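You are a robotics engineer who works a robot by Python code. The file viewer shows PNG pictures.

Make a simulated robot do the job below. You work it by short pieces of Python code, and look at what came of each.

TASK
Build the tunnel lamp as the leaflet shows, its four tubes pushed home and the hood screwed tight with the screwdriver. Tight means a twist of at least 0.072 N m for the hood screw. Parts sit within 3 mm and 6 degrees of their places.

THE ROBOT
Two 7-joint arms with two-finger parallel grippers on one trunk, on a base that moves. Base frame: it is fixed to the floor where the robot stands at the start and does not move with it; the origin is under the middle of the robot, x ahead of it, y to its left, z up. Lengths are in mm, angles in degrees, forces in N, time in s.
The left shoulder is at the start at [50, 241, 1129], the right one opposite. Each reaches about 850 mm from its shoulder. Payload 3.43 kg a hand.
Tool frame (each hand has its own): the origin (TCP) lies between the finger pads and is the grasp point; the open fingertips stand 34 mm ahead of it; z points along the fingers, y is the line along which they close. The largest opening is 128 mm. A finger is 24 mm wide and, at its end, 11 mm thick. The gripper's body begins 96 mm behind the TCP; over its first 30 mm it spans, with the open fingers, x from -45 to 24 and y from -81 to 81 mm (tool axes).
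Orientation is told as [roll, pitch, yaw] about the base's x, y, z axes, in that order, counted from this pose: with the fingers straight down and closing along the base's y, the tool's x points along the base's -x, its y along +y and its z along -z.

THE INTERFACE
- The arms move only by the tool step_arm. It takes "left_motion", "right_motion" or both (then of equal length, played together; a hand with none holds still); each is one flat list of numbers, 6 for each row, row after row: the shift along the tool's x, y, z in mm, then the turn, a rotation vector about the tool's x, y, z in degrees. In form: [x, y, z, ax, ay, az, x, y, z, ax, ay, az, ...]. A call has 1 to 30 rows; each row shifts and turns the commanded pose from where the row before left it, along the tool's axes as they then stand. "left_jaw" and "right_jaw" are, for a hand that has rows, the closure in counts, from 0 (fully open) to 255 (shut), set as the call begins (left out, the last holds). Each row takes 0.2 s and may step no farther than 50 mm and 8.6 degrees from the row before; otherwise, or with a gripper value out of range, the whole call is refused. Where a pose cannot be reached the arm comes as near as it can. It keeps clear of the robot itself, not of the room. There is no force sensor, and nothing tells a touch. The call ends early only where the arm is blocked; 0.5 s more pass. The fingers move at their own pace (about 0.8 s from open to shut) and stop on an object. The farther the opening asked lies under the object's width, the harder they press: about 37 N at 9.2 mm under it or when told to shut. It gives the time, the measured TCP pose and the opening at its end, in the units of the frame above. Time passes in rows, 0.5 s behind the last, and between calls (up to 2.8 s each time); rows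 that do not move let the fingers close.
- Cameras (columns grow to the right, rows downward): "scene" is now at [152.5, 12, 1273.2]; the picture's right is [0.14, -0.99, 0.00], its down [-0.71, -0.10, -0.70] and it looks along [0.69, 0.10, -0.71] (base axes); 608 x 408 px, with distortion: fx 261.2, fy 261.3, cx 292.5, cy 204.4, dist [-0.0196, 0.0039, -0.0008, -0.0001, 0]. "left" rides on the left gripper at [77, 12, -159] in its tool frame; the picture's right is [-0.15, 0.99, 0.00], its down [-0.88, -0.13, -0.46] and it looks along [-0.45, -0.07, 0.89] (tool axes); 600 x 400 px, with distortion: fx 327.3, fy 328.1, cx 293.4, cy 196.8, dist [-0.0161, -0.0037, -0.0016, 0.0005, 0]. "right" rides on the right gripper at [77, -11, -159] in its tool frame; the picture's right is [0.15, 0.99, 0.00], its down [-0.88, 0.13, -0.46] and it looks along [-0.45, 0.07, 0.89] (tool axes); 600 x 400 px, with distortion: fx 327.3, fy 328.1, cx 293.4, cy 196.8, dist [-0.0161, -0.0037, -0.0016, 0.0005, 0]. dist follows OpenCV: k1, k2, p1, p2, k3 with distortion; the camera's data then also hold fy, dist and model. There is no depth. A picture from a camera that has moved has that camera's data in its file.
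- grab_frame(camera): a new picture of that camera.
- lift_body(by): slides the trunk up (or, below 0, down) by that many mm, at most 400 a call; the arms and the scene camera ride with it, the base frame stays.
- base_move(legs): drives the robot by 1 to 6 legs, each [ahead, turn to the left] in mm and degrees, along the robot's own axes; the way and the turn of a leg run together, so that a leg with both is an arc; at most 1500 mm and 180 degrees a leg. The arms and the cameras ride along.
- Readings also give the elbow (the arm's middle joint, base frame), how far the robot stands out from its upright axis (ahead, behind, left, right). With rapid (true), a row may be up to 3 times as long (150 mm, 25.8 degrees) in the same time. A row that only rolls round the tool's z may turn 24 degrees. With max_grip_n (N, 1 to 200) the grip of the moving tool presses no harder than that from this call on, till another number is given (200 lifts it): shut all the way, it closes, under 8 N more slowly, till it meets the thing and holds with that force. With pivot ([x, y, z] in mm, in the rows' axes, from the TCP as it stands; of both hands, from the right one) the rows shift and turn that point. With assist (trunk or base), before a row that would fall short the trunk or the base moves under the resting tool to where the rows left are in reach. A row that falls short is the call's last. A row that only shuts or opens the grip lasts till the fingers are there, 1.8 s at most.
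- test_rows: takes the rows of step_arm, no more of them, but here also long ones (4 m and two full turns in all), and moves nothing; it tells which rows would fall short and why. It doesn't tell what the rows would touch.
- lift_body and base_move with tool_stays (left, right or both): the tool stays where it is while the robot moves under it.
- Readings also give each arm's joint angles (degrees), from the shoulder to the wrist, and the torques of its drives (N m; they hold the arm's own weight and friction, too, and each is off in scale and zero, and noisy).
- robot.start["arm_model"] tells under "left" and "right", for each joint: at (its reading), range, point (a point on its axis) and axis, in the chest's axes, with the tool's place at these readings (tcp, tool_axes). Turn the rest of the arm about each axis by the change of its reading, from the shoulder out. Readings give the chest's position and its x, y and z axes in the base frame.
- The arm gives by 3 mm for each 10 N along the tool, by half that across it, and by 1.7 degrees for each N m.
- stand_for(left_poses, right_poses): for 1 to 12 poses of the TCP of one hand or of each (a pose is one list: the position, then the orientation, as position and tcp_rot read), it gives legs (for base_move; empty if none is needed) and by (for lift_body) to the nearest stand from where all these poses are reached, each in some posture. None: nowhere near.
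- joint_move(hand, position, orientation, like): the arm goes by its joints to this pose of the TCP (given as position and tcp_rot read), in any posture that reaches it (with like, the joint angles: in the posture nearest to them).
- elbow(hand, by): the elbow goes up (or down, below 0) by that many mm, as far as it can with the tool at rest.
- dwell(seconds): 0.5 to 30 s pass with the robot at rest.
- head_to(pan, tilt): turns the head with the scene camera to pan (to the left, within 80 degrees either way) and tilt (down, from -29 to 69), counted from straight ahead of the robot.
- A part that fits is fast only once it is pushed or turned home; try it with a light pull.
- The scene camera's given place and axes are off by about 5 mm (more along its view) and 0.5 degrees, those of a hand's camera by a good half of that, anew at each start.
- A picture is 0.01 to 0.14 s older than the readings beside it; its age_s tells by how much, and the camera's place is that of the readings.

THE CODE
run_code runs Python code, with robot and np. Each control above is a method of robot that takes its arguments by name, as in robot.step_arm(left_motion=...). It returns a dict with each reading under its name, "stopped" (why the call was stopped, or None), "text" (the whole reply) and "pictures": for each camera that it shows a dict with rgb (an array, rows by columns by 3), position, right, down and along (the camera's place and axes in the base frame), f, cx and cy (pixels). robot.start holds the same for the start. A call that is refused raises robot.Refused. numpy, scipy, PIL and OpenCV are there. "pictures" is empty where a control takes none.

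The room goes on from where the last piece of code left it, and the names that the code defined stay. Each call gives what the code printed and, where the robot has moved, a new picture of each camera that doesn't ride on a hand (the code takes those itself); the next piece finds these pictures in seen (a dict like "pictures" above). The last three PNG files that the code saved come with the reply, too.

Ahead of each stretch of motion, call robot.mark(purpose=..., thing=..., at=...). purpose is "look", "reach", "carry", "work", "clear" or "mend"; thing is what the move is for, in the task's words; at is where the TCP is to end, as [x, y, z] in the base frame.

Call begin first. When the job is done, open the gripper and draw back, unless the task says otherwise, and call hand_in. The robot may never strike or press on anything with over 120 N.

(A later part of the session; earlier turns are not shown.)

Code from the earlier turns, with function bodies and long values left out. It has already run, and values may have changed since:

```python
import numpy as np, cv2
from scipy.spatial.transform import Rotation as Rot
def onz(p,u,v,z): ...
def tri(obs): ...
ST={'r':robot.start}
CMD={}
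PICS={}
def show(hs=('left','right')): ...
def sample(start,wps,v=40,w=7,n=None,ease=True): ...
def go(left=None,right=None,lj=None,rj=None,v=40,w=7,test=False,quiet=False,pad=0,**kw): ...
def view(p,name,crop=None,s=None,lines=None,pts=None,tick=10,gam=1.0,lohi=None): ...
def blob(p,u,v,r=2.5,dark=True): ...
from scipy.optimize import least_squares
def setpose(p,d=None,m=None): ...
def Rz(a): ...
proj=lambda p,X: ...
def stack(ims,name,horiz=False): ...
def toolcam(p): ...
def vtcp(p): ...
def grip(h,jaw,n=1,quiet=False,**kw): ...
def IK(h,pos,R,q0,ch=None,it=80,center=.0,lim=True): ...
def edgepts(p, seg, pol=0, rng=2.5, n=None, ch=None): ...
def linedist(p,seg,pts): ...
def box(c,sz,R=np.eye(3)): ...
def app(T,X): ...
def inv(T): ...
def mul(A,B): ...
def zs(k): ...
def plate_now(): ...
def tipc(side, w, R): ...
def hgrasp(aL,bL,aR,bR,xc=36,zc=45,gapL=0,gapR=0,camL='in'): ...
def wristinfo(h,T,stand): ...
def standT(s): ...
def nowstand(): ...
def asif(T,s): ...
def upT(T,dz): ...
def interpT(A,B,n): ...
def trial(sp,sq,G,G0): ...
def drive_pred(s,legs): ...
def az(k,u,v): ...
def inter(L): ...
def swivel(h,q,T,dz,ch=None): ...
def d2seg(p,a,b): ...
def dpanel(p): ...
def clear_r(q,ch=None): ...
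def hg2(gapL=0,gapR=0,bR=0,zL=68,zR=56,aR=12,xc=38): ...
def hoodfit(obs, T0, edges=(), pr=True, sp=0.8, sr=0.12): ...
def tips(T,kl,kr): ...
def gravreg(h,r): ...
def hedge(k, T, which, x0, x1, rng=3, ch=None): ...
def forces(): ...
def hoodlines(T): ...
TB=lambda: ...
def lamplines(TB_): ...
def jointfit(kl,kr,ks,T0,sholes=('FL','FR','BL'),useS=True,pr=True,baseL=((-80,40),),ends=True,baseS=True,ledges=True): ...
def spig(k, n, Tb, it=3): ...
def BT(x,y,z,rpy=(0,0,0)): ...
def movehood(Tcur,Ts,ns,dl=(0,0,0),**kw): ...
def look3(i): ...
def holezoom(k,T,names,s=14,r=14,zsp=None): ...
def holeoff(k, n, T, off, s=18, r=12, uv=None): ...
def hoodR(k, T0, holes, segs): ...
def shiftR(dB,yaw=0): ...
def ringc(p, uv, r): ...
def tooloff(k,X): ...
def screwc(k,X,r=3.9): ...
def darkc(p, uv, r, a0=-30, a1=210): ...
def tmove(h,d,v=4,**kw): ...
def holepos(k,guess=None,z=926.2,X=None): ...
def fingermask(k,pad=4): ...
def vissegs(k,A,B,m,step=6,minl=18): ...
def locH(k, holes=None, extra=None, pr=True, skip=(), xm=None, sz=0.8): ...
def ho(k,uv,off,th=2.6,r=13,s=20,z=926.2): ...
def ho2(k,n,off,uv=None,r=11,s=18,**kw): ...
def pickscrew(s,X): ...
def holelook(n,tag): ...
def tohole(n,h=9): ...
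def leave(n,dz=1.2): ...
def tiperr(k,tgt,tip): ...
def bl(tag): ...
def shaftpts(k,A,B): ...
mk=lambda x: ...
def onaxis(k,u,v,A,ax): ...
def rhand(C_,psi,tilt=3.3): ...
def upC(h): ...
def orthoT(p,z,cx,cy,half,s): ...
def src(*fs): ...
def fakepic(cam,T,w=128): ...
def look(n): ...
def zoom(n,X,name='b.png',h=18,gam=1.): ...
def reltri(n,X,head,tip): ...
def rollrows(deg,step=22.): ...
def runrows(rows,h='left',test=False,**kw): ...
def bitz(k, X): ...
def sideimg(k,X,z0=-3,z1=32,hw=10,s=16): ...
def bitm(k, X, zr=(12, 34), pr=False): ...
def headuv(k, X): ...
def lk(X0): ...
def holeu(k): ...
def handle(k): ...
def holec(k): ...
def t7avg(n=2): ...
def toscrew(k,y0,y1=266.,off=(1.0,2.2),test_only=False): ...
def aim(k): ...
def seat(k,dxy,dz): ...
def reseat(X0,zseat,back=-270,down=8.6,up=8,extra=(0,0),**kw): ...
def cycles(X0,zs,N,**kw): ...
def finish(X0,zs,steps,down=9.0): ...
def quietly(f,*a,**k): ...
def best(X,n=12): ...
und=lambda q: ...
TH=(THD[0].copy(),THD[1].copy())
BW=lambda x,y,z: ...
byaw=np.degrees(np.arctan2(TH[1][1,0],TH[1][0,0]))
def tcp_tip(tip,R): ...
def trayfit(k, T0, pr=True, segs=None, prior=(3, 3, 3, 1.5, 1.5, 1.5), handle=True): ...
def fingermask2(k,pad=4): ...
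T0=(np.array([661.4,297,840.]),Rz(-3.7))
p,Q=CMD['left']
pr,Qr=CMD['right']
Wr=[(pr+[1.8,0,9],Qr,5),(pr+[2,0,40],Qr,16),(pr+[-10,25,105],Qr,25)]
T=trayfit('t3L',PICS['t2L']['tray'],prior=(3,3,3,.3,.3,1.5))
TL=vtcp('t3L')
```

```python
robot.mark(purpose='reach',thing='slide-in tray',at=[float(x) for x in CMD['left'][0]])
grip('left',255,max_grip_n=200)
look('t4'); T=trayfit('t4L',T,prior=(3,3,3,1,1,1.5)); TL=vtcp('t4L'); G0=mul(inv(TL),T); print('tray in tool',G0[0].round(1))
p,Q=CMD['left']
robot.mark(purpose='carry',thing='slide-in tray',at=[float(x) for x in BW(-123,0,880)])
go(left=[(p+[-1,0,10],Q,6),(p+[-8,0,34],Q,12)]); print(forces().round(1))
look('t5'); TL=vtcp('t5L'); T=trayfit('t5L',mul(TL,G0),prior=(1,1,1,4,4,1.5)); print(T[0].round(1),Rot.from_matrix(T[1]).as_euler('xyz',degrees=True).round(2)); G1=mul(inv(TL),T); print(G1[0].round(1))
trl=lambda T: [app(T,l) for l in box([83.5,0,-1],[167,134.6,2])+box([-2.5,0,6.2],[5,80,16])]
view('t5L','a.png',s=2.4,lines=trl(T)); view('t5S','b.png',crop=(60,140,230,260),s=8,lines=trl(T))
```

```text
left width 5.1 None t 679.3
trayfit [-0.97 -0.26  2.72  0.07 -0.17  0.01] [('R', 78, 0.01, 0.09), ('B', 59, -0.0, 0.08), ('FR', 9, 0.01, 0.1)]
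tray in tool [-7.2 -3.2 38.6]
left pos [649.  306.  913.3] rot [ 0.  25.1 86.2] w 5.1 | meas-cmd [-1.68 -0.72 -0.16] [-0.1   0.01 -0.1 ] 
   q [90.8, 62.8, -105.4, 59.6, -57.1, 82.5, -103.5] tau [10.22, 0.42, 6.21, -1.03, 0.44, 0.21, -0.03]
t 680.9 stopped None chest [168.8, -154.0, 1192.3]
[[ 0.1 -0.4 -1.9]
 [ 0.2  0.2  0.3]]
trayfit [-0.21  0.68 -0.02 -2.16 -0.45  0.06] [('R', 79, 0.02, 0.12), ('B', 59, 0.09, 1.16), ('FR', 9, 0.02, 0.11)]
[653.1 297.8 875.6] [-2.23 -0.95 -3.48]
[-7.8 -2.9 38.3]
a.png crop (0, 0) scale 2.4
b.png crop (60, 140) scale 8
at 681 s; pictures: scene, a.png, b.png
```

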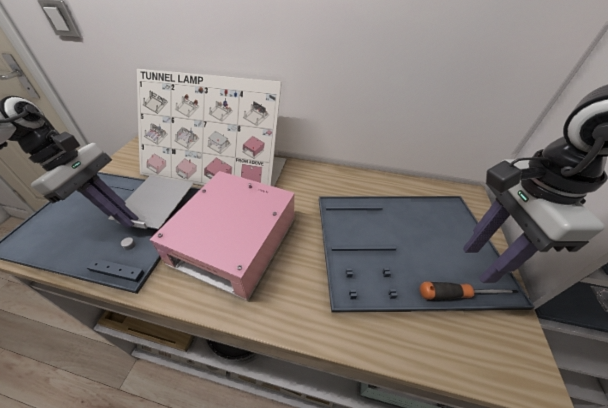

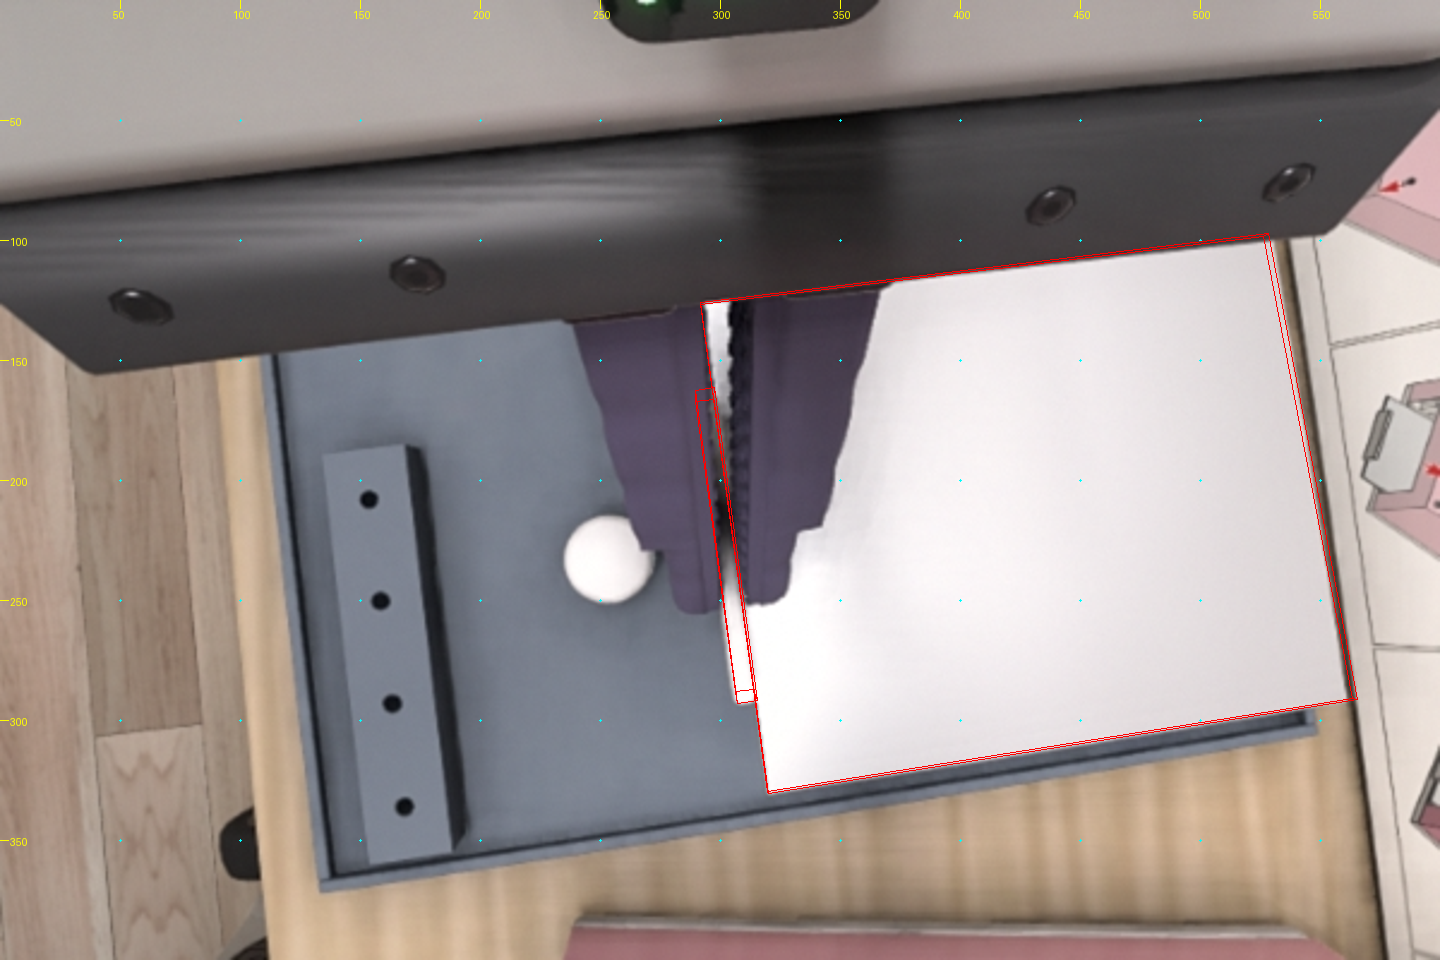

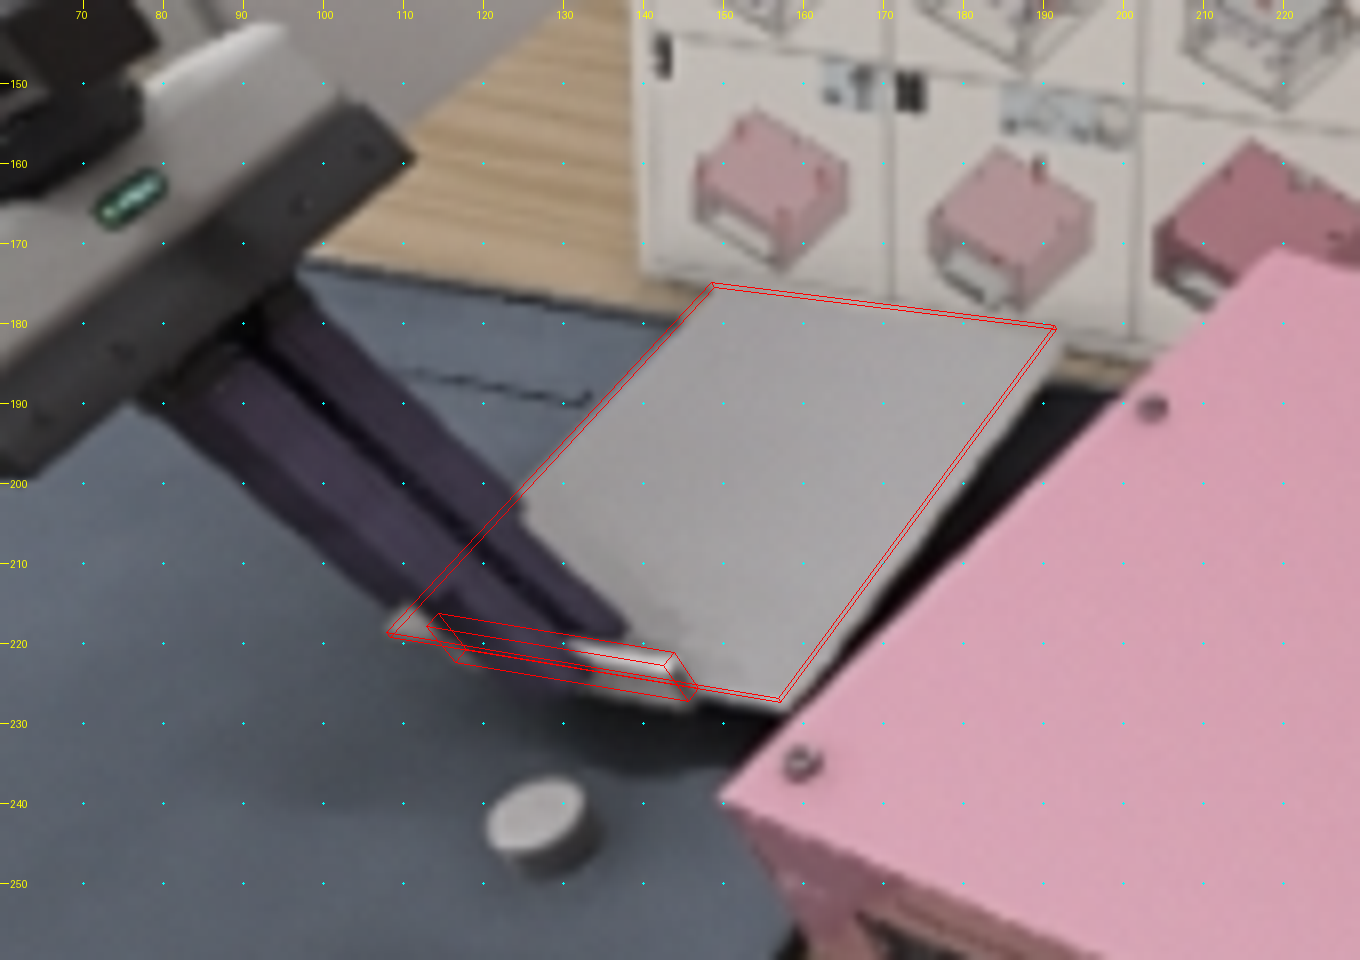

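```python
def trayfit(k,T0,pr=True,segs=None,prior=(3,3,3,1.5,1.5,1.5),rngs=(2.0,1.5,1.5),pol=0):
    p=PICS[k]; m=fingermask2(k) if p['cam']!='scene' else np.zeros((408,608))
    E={'R':([0,-67.3,0],[167,-67.3,0]),'B':([167,-67.3,0],[167,67.3,0]),'L':([167,67.3,0],[0,67.3,0]),'FR':([0,-44,0],[0,-67.3,0]),'FL':([0,67.3,0],[0,44,0])}
    if segs: E={a:E[a] for a in segs}
    def TT(x): return (T0[0]+x[:3],Rot.from_rotvec(x[3:],degrees=True).as_matrix()@T0[1])
    x=np.zeros(6)
    for it,rng in enumerate(rngs):
        D=[]
        for a,(A,B) in E.items():
            A,B=np.array(A,float),np.array(B,float); u=(B-A)/np.linalg.norm(B-A); seg=app(TT(x),np.array([A+3*u,B-3*u])); pts=edgepts(p,seg,pol,rng)
            pts=np.array([q for q in pts if 4<q[0]<595 and 4<q[1]<395 and not m[int(q[1]),int(q[0])]])
            if len(pts)>2: D.append((a,np.array([A,B]),pts))
        f=lambda x: np.concatenate([linedist(p,app(TT(x),s),pts)/.25/np.sqrt(max(1,len(pts)/12)) for a,s,pts in D]+[x/np.array(prior)])
        x=least_squares(f,x,loss='soft_l1').x
    if pr: print('trayfit',x.round(2),[(a,len(pts),round(float(np.median(linedist(p,app(TT(x),s),pts))),2),round(float(np.std(linedist(p,app(TT(x),s),pts))),2)) for a,s,pts in D])
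    return TT(x)
TL3=vtcp('t3L'); T3=trayfit('t3L',(np.array([662.3,296,839.7]),Rz(-3.55)),prior=(3,3,3,.2,.2,1.5)); G3=mul(inv(TL3),T3); G3[0][1]=-2.5; print(G3[0].round(1))
for k in ('t4L','t5L'):
    TL=vtcp(k); T=trayfit(k,mul(TL,G3),prior=(.7,.7,.5,2,2,1.5),pol=-1); print(k,T[0].round(1),Rot.from_matrix(T[1]).as_euler('xyz',degrees=True).round(2)); G1=mul(inv(TL),T); print(G1[0].round(1))
stack([view(k,None,crop=(510,90,580,310),s=4.5) for k in ('t3L','t4L','t5L')],'a.png',True)
```

```text
trayfit [ 0.03  0.15  0.44  0.08 -0.27 -0.02] [('R', 78, 0.01, 0.1), ('B', 59, 0.0, 0.07), ('FR', 9, -0.05, 0.11), ('FL', 4, 0.08, 0.08)]
[-7.8 -2.5 37.1]
trayfit [ 0.7  -0.76  0.1  -0.07  0.16 -0.13] [('R', 78, 0.01, 0.1), ('B', 59, -0.01, 0.08), ('FR', 9, -0.01, 0.09)]
t4L [661.5 296.2 843.6] [ 0.03 -0.16 -3.69]
[-7.1 -3.3 37.3]
trayfit [ 0.71 -0.88  0.11 -0.14  0.15 -0.25] [('R', 78, 0.02, 0.12), ('B', 59, 0.01, 0.09), ('FR', 9, -0.01, 0.06)]
t5L [653.4 297.5 876.8] [-0.36  0.05 -3.84]
[-7.  -3.3 37.3]
at 681 s; pictures: a.png
```

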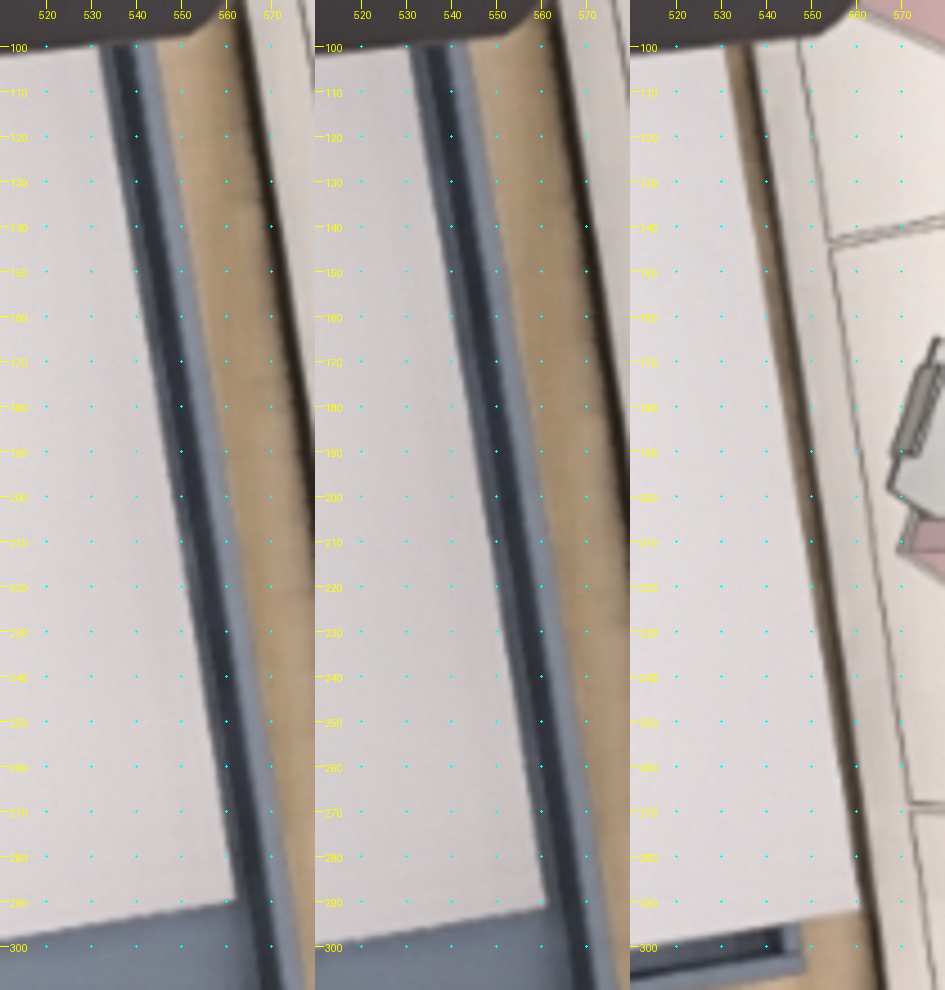

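```python
GT=G1
def TR_B(x,y,z,dyaw=0): return (BW(x,y,z),Rz(byaw+dyaw))
tool4=lambda T: mul(T,inv(GT))
Wt=[(np.array([560,304,878.]),Rz(-5)),(np.array([465,298,878.]),Rz(-9)),TR_B(-274,150,874),TR_B(-271,55,864),TR_B(-265,0,857)]
Wl=[tool4(T) for T in Wt]; Wl[-1]=Wl[-1]+(16,)
PL=sample(CMD['left'],Wl,30,6)
hp=np.array([[-87.9,-105],[-87.9,105],[152.4,105],[152.4,-105]],np.float32)
q=np.array(ST['r']['left_joint angles'])
for a in PL:
    T=mul(a,GT); e=np.array([[x,y,0] for x in np.linspace(0,167,30) for y in (-67.3,67.3)]+[[167,y,0] for y in np.linspace(-67,67,30)]); eb=app(inv(TH),app(T,e))
    dm=min(-cv2.pointPolygonTest(hp,(float(x),float(y)),True) for x,y,_ in eb); q,err,mg=IK('left',a[0],a[1],q)
    print(app(inv(TH),T[0]).round(),round(dm,1),round(mg))
r=go(left=Wl,v=30,w=6,test=True)
```

```text
[-57. 224.  34.] 52.5 33
[-85. 220.  34.] 48.5 34
[-113.  215.   35.] 45.2 34
[-141.  208.   35.] 43.0 34
[-169.  201.   35.] 38.0 33
[-197.  192.   35.] 30.9 33
[-224.  182.   35.] 21.7 32
[-252.  169.   34.] 4.3 31
[-273.  151.   31.] 18.1 31
[-277.  129.   28.] 22.1 28
[-275.   96.   25.] 20.4 21
[-272.   65.   22.] 17.1 16
[-270.   44.   20.] 15.2 13
[-269.   26.   17.] 13.6 10
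[-267.   12.   15.] 12.1 8
[-266.    3.   14.] 10.8 7
[-265.    0.   14.] 10.1 6
17 every row is in reach
at 681 s; pictures: scene
```

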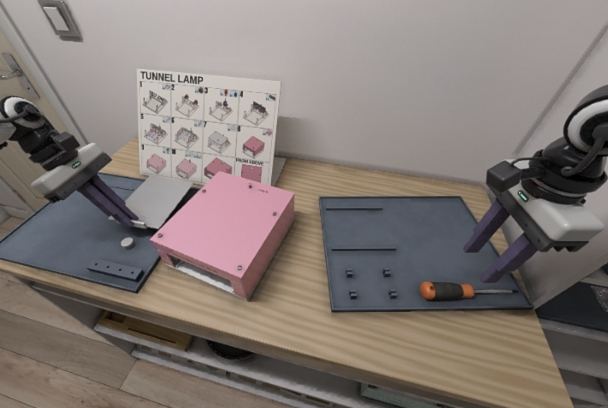

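```python
Wt=[(np.array([560,304,878.]),Rz(-5)),TR_B(-235,205,878,4),TR_B(-281,155,874),TR_B(-275,60,864),TR_B(-266,0,857)]
Wl=[tool4(T) for T in Wt]; Wl[-1]=Wl[-1]+(18,)
PL=sample(CMD['left'],Wl,30,6); ds=[]
for a in sample(CMD['left'],Wl,30,6,n=80):
    T=mul(a,GT); eb=app(inv(TH),app(T,e)); ds.append(min(-cv2.pointPolygonTest(hp,(float(x),float(y)),True) for x,y,_ in eb))
print(np.round(ds[::2]))
r=go(left=Wl,v=30,w=6,test=True)
if min(ds)>10 and 'every row' in r['text']:
    go(left=Wl,v=30,w=6); print(forces().round(1)); look('t6')
    TL=vtcp('t6L'); T=mul(TL,GT)
    op=[app(TH,np.array([[-87.9,75,0],[-87.9,75,53],[-87.9,-75,53],[-87.9,-75,0],[-87.9,75,0]]))]+[app(TH,np.array([[-87.9,s*69,5],[-60,s*69,5]])) for s in (-1,1)]
    view('t6L','a.png',s=2.4,lines=trl(T)+hoodlines(TH)+op); view('t6S','b.png',crop=(90,220,290,380),s=7)
```

```text
[53. 51. 49. 47. 45. 43. 43. 43. 44. 44. 45. 46. 46. 47. 47. 46. 43. 39.
 31. 21. 17. 22. 26. 27. 27. 27. 26. 25. 23. 22. 20. 19. 18. 17. 16. 15.
 14. 13. 12. 11.]
17 every row is in reach
left pos [382.6 140.6 890.2] rot [-0.1 24.7 76.2] w 5.1 | meas-cmd [-0.36 -0.52 -3.66] [-0.1  -0.06  0.  ] 
   q [89.0, 101.8, -110.0, 137.8, -81.1, 67.8, -74.9] tau [2.37, 1.26, 4.74, 2.28, 0.35, -0.28, -0.06]
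t 684.6 stopped None chest [169.3, -154.5, 1188.4]
[[-0.4  0.3 -0.9]
 [-0.1  0.2  0.3]]
a.png crop (0, 0) scale 2.4
b.png crop (90, 220) scale 7
at 685 s; pictures: scene, a.png, b.png
```

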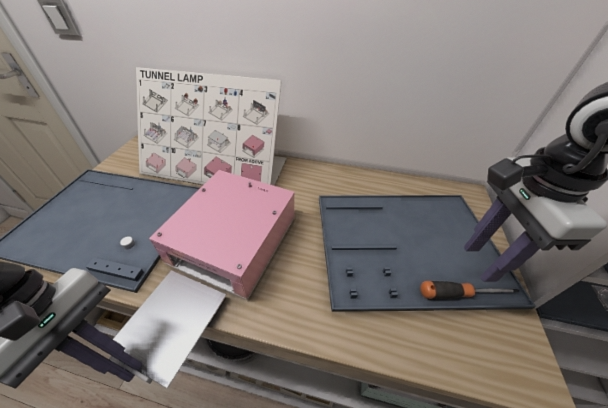

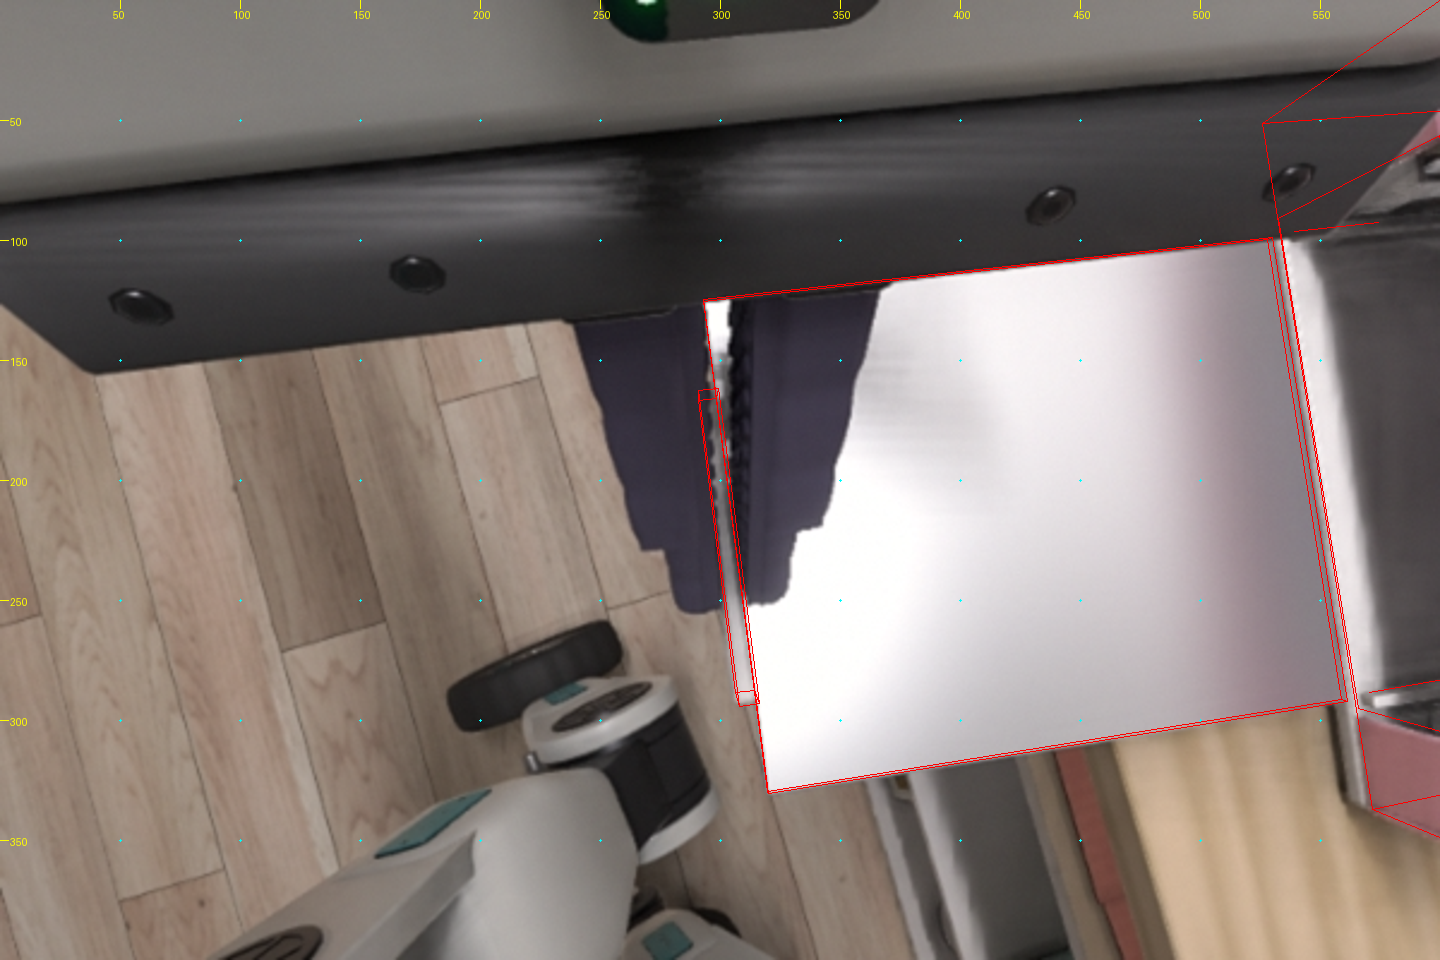

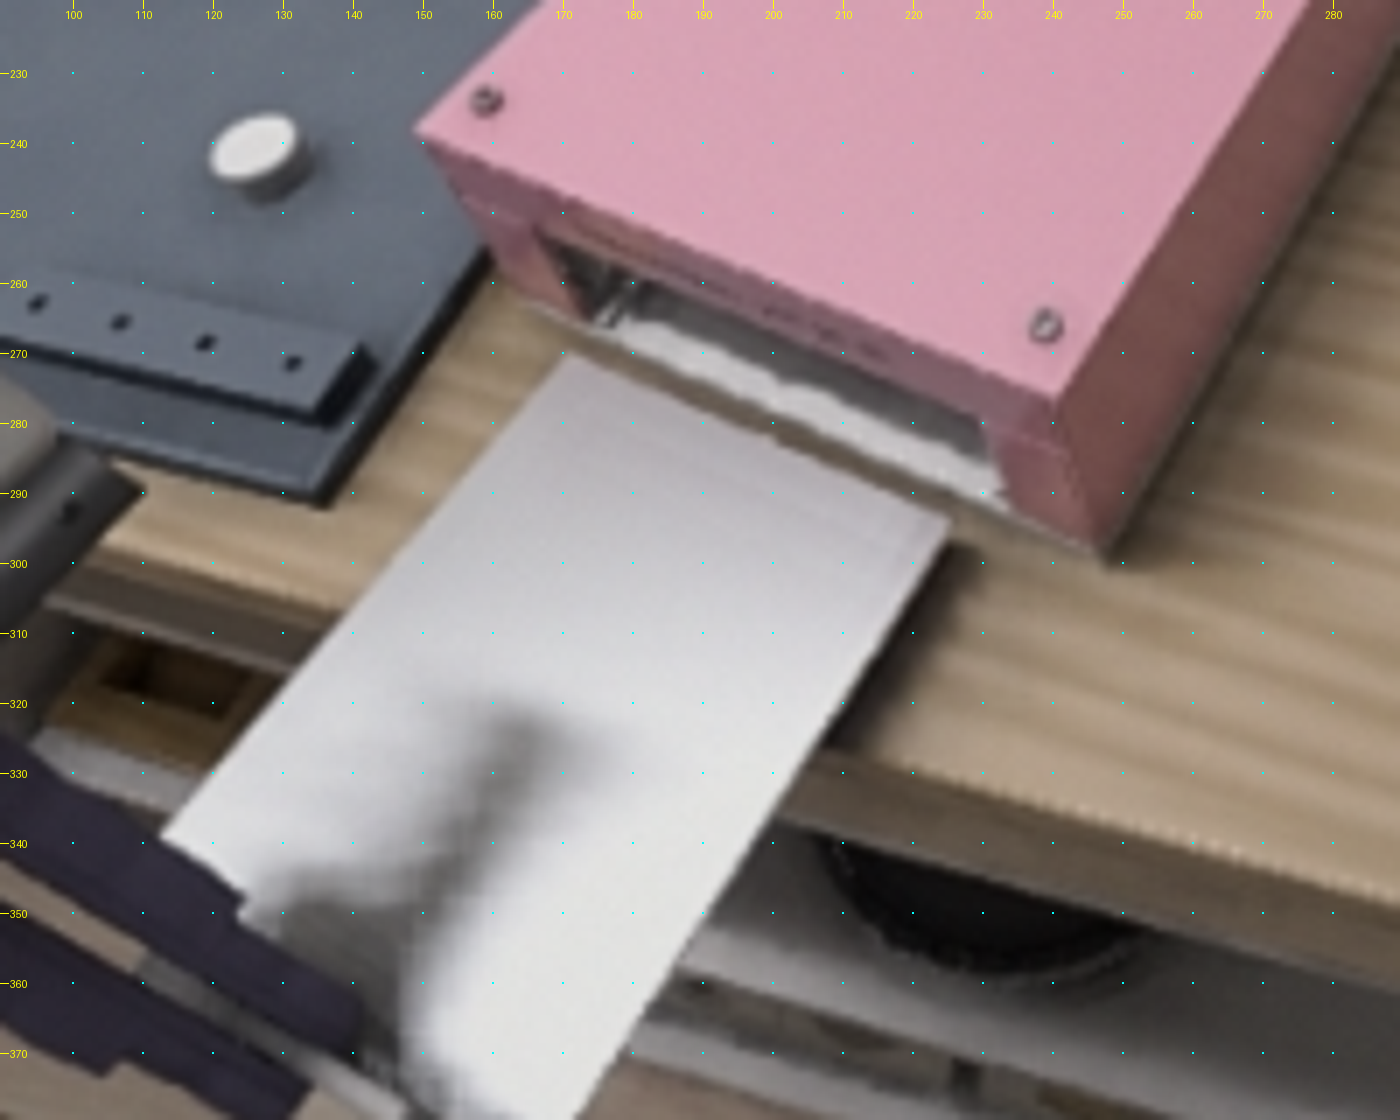

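```python
L,S=PICS['t6L'],PICS['t6S']
view(L,'a.png',crop=(535,265,600,355),s=11,gam=.8)
view(S,'b.png',crop=(205,265,260,310),s=20,gam=.8)
print('tray by readings in B',app(inv(TH),mul(vtcp(L),GT)[0]).round(1), Rot.from_matrix(TH[1].T@mul(vtcp(L),GT)[1]).as_euler('xyz',degrees=True).round(2))
for nm,X in (('FRtop',[-87.9,-105,83]),('FLtop',[-87.9,105,83]),('FRbot',[-87.9,-105,0]),('jamb',[-87.9,-75,0])): print(nm,proj(S,app(TH,np.array(X))).round(1),proj(L,app(TH,np.array(X))).round(1))
T=mul(vtcp(L),GT); print('tray corners',proj(S,app(T,np.array([[167,-67.3,0],[167,67.3,0],[0,67.3,0]]))).round(1),proj(L,app(T,np.array([167,-67.3,0]))).round(1))
```

```text
a.png crop (535, 265) scale 11
b.png crop (205, 265) scale 20
tray by readings in B [-267.2   -0.7   11. ] [-0.12  0.01 -0.13]
FRtop [[241.1 276.5]] [[715.6 397.2]]
FLtop [[148.5 238.5]] [[642.4 -29.9]]
FRbot [[246.9 297.8]] [[571.7 336.9]]
jamb [[233.8 292.2]] [[565.6 295.1]]
tray corners [[226.5 293.8]
 [171.8 269.7]
 [104.4 349.7]] [[561.  291.9]]
at 685 s; pictures: a.png, b.png
```

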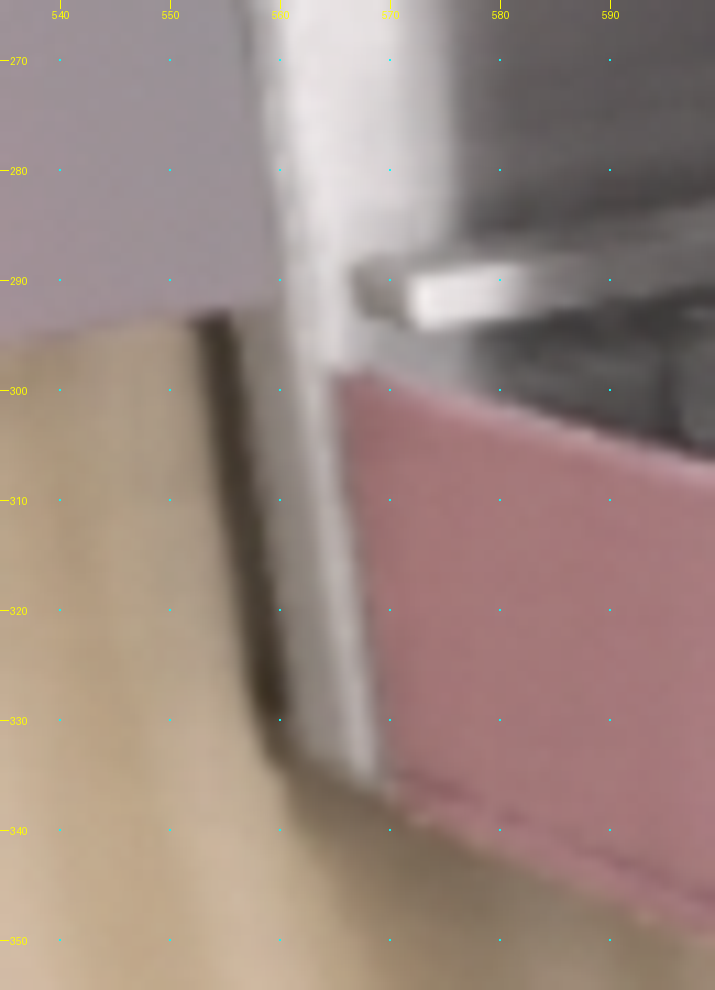

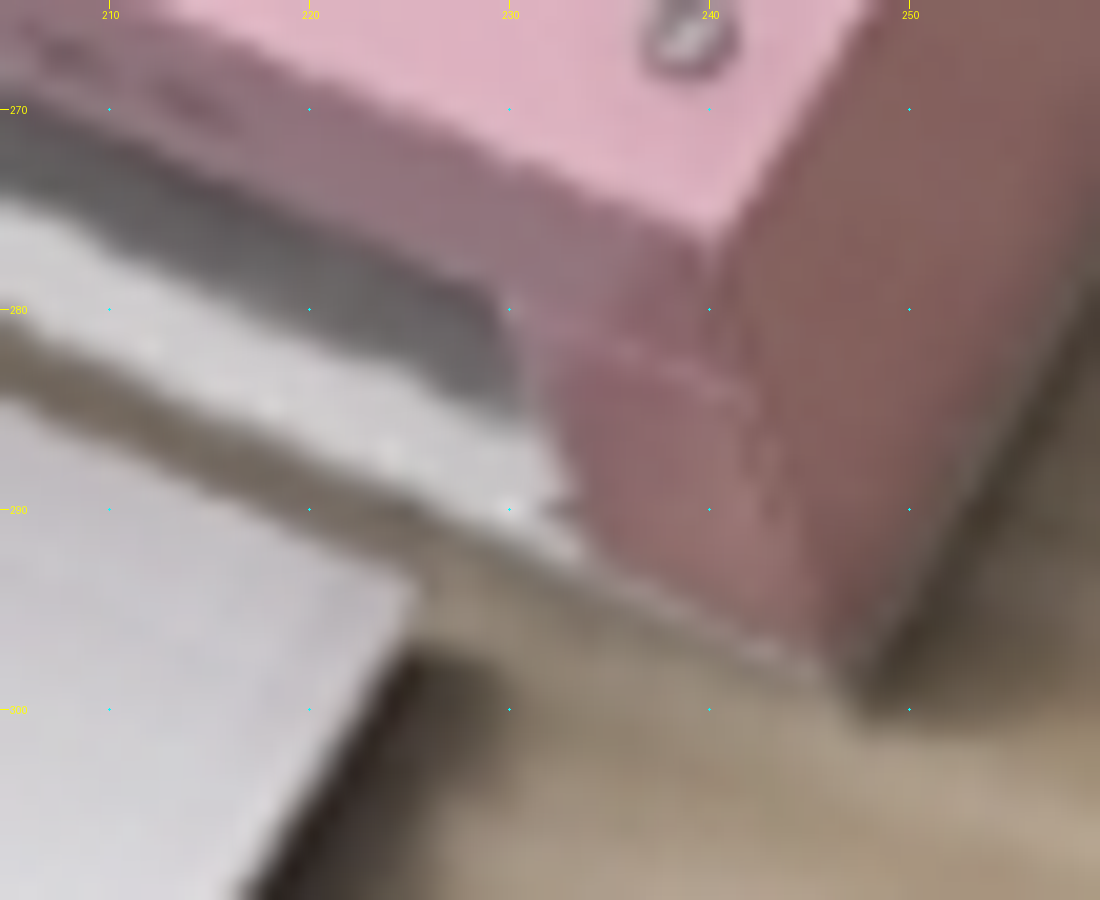

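```python
setpose(L)
Xc=app(TH,np.array([-87.9,-105,0.])); dL=Xc-onz(L,569.8,336.5,Xc[2]); print('cam corr',dL.round(1)); L['position']=L['position']+dL
toB=lambda X: app(inv(TH),X).round(1)
print('jamb',toB(onz(L,565,298.5,Xc[2])),'rail bottom',toB(onz(L,566.5,288,Xc[2])),toB(onz(L,567.3,293,Xc[2])))
for h in (4,5): print('rail top',h,toB(onz(L,571.5,289.5,Xc[2]+h)),toB(onz(L,572.5,294.5,Xc[2]+h)),toB(onz(L,599,285.8,Xc[2]+h)))
T=trayfit('t6L',mul(vtcp(L),GT),prior=(.5,.5,.3,1,1,1),segs=('R','FR')); print(toB(T[0]),toB(app(T,np.array([167,-67.3,0]))),toB(app(T,np.array([0,-67.3,0]))))
setpose(S); dS=Xc-onz(S,246,297.9,Xc[2]); S['position']=S['position']+dS; print(dS.round(1))
X,e=tri([(L,560.8,291.8),(S,225.7,293.7)]); print('BR corner',toB(X),e)
view(L,'a.png',crop=(520,40,600,130),s=11,gam=.7,lines=[app(TH,np.array([[-85,y,z],[-40,y,z]])) for y,z in ((68.5,0),(68.5,4))])
```

```text
cam corr [ 1.3 -0.9  0. ]
jamb [-87.3 -77.9   0. ] rail bottom [-84.9 -70.7   0. ] [-84.9 -74.3   0. ]
rail top 4 [-84.7 -70.9   4. ] [-84.5 -74.5   4. ] [-63.2 -71.6   4. ]
rail top 5 [-85.6 -70.6   5. ] [-85.4 -74.1   5. ] [-64.2 -71.3   5. ]
trayfit [ 0.11  0.02 -0.    0.22  0.32 -0.02] [('R', 78, 0.06, 0.37), ('FR', 9, 0.01, 0.11)]
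[-265.7   -1.1   11. ] [-98.8 -68.9   9.9] [-265.8  -68.4   11. ]
[ 0.4 -1.7  0. ]
BR corner [-100.1  -68.5   12. ] [array([-0.3,  0.2]), array([-0. , -0.1])]
a.png crop (520, 40) scale 11
at 685 s; pictures: a.png
```

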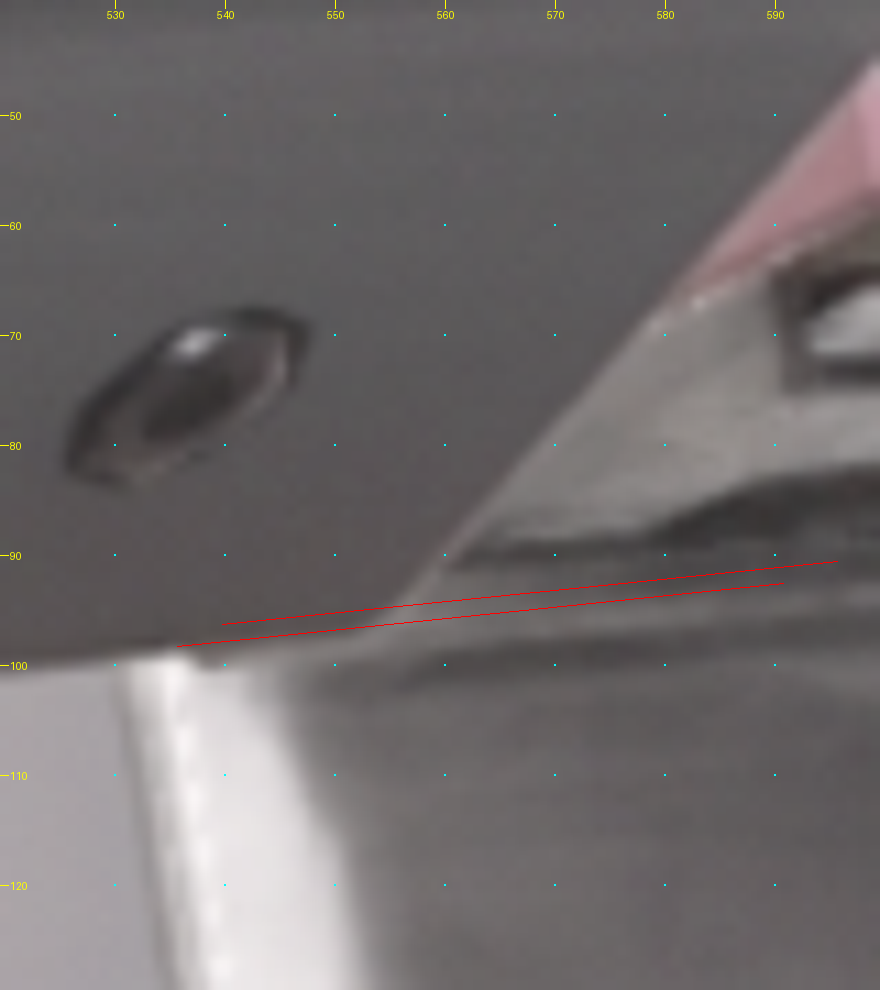

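```python
p,Q=CMD['left']; exB,eyB=TH[1][:,0],TH[1][:,1]
Wl=[(p+exB*30-eyB*.6,Q,14),(p+exB*110-eyB*.8+[0,0,-1.5],Q,22),(p+exB*141-eyB*.8+[0,0,-3],Q,12)]
r=go(left=Wl,test=True)
if 'every row' in r['text']:
    go(left=Wl); print(forces().round(1)); look('t7'); L=PICS['t7L']
    locH('t7L'); TL=vtcp('t7L'); T=mul(TL,GT); print('tray in B',toB(T[0]),Rot.from_matrix(TH[1].T@T[1]).as_euler('xyz',degrees=True).round(2))
    view('t7L','a.png',s=2.4,lines=hoodlines(TH)); view('t7S','b.png',crop=(90,200,290,340),s=7)
```

```text
10 every row is in reach
left pos [520.8 105.8 889.9] rot [-0.5 24.6 76. ] w 5.1 | meas-cmd [ 1.12 -0.84 -0.96] [-0.09 -0.44 -0.03] 
   q [94.2, 72.6, -111.9, 115.7, -72.8, 62.8, -70.4] tau [7.23, -0.22, 6.39, 1.42, 0.26, -0.27, 0.08]
t 687.0 stopped None chest [166.8, -153.4, 1191.9]
[[-0.3  0.6  0.1]
 [ 0.3 -0.   0.7]]
locH [-0.54, 0.13, -0.03, -0.01, 0.0, 0.42] holes [] [('F', 85, 0.01, 0.08)]
tray in B [-125.2   -1.6    9.7] [ 0.1  -0.31  0.4 ]
a.png crop (0, 0) scale 2.4
b.png crop (90, 200) scale 7
at 687 s; pictures: scene, a.png, b.png
```

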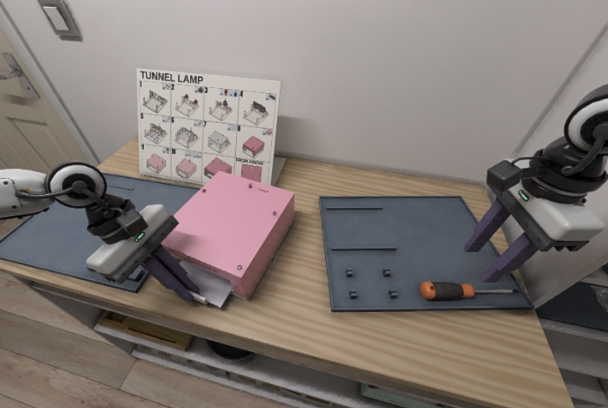

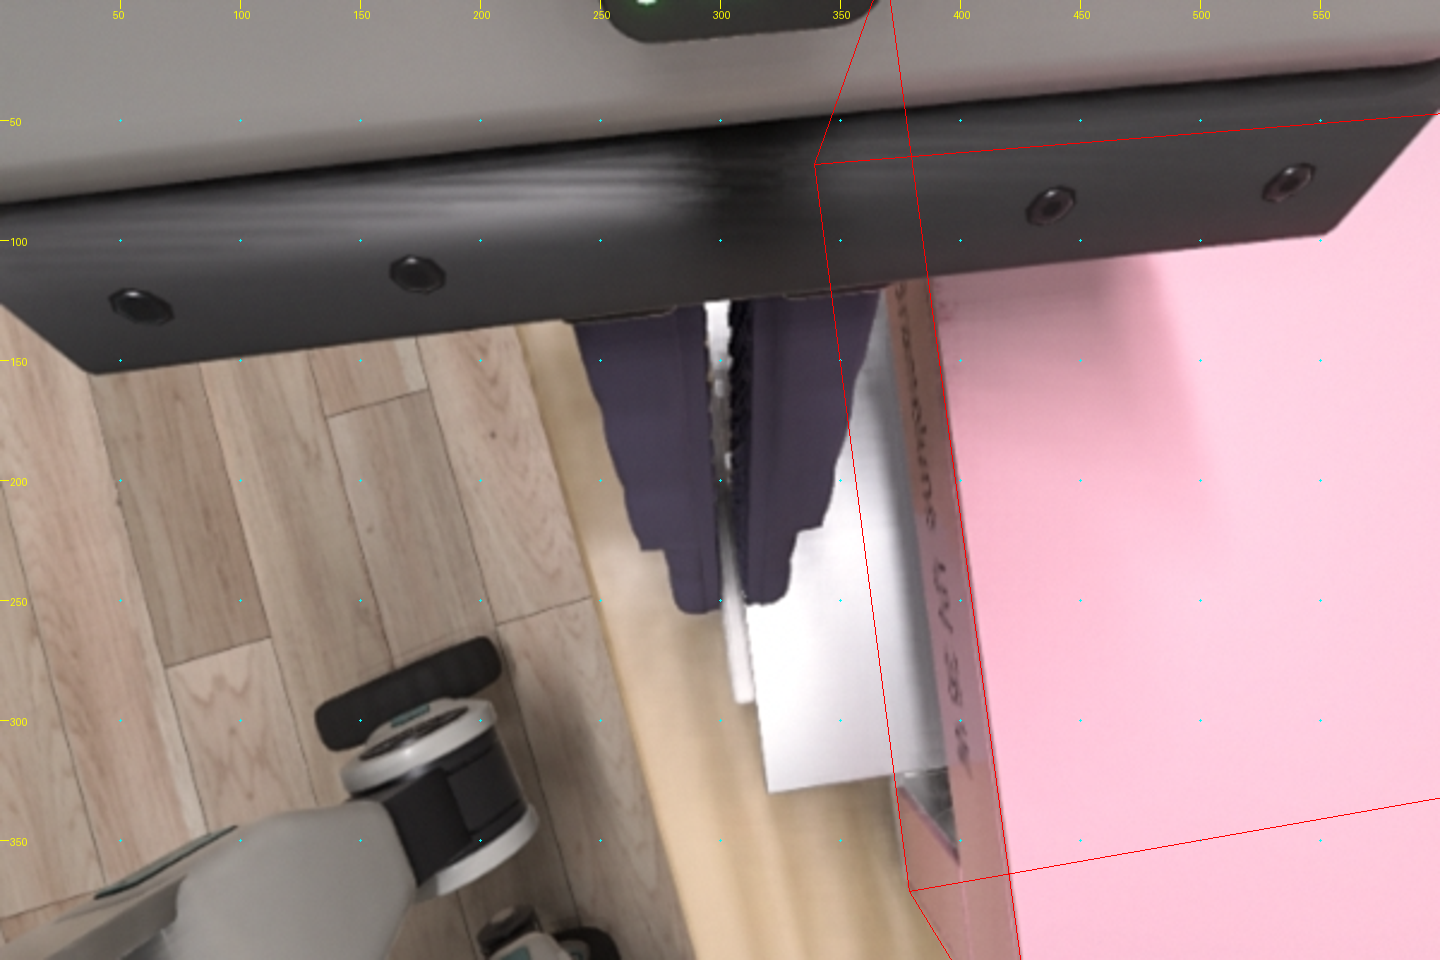

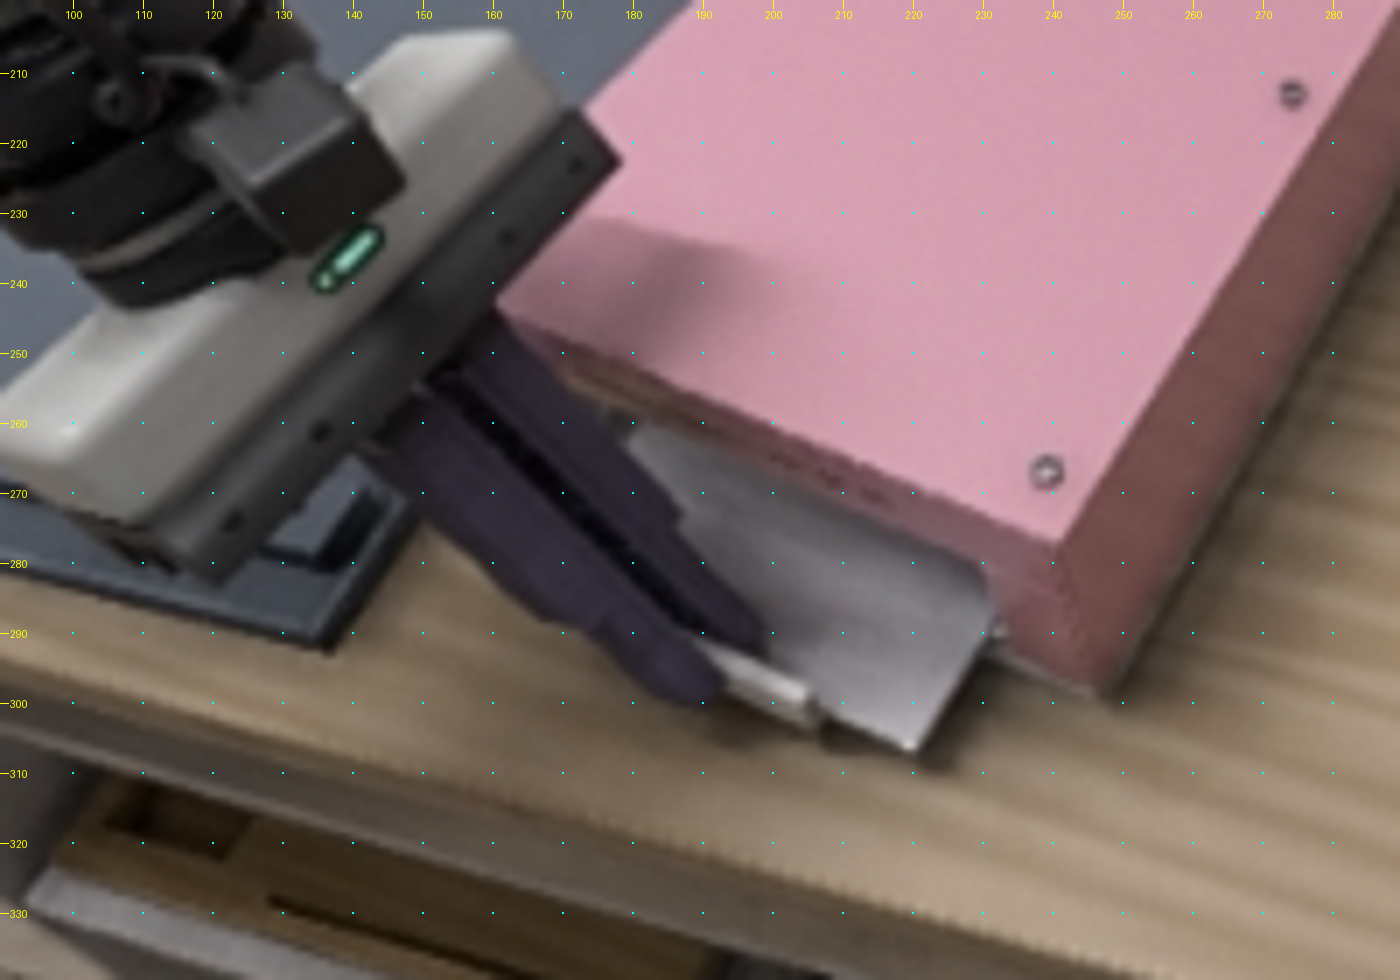

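```python
view(L,'a.png',crop=(355,300,415,380),s=13,gam=.75)
T=trayfit('t7L',mul(vtcp(L),GT),prior=(.5,.5,.3,1,1,1),segs=('FR',))
edge=edgepts(L,app(T,np.array([[3,-67.3,0],[30,-67.3,0]])),-1,2.); print(np.array([toB(onz(L,u,v,T[0][2])) for u,v in edge])[::3])
print(Rot.from_matrix(TH[1].T@T[1]).as_euler('xyz',degrees=True).round(2))
```

```text
a.png crop (355, 300) scale 13
trayfit [ 0.1  -0.02  0.    0.   -0.   -0.01] [('FR', 9, -0.01, 0.04)]
[[-120.6  -68.6    9.7]
 [-114.4  -68.5    9.7]
 [-108.1  -68.5    9.7]
 [-101.9  -68.6    9.7]
 [ -95.6  -68.6    9.7]]
[ 0.1  -0.31  0.39]
at 687 s; pictures: a.png
```

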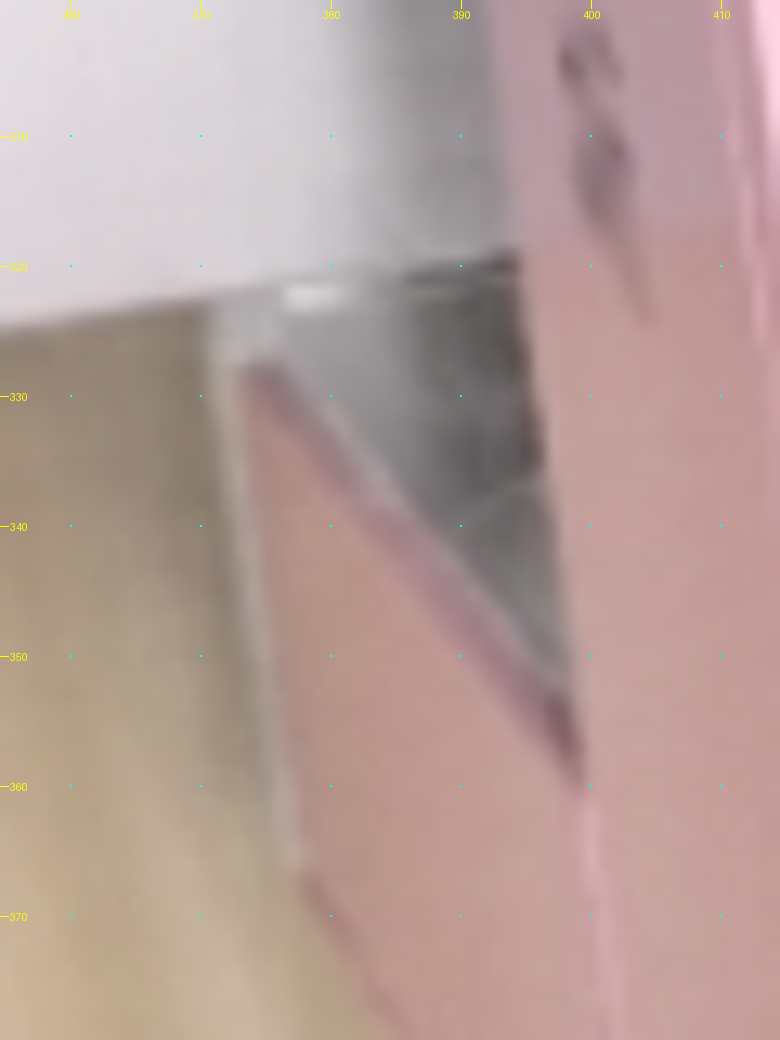

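```python
ro=toB(onz(L,378,323.6,Xc[2]+4)); jb=toB(onz(L,373,327.7,Xc[2])); print('rail outer',ro,'jamb',jb,'corner',toB(onz(L,377.7,366.5,Xc[2])))
inner=(ro[1]+3.5+jb[1]+7.1)/2; dy=(inner+1.3)-(-68.6); print('inner',inner,'dy',dy)
dy=float(np.clip(dy,-1.5,1.5))
p,Q=CMD['left']; Q2=Rz(-.25)@Q
go(left=[(p+eyB*dy+exB*1.5+[0,0,-2.5],Q2,2.5),(p+eyB*dy+exB*2.5+[0,0,-8.2],Q2,2.5)]); print(forces().round(1))
look('t8'); L=PICS['t8L']; locH('t8L'); TL=vtcp('t8L'); T=trayfit('t8L',mul(TL,GT),prior=(.5,.5,.3,1,1,1),segs=('FR',)); print('tray in B',toB(T[0]),Rot.from_matrix(TH[1].T@T[1]).as_euler('xyz',degrees=True).round(2))
view(L,'a.png',crop=(310,280,415,380),s=10,gam=.75); view('t8S','b.png',crop=(150,235,260,320),s=12)
```

```text
rail outer [-85.1 -72.1   4. ] jamb [-87.9 -75.8   0. ] corner [ -88.1 -101.8    0. ]
inner -68.64999999999999 dy 1.25
left pos [521.1 106.3 884.1] rot [-0.9 25.8 75.4] w 5.1 | meas-cmd [-1.31 -0.95  1.44] [-1.35 -0.49 -0.2 ] 
   q [92.8, 72.6, -111.7, 114.4, -71.7, 61.7, -73.1] tau [5.8, -0.75, 4.52, -0.85, -0.52, -0.15, 0.35]
t 688.4 stopped None chest [168.5, -153.8, 1191.3]
[[-1.4  0.   6.3]
 [ 0.1 -0.1  0.2]]
locH [-0.76, 0.18, -0.04, -0.02, 0.0, 0.55] holes [] [('F', 83, 0.0, 0.07)]
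trayfit [ 0.07 -0.02  0.   -0.02  0.01  0.42] [('FR', 9, 0.03, 0.09)]
tray in B [-123.8   -2.3    4.4] [-1.21 -0.91  0.33]
a.png crop (310, 280) scale 10
b.png crop (150, 235) scale 12
at 688 s; pictures: scene, a.png, b.png
```

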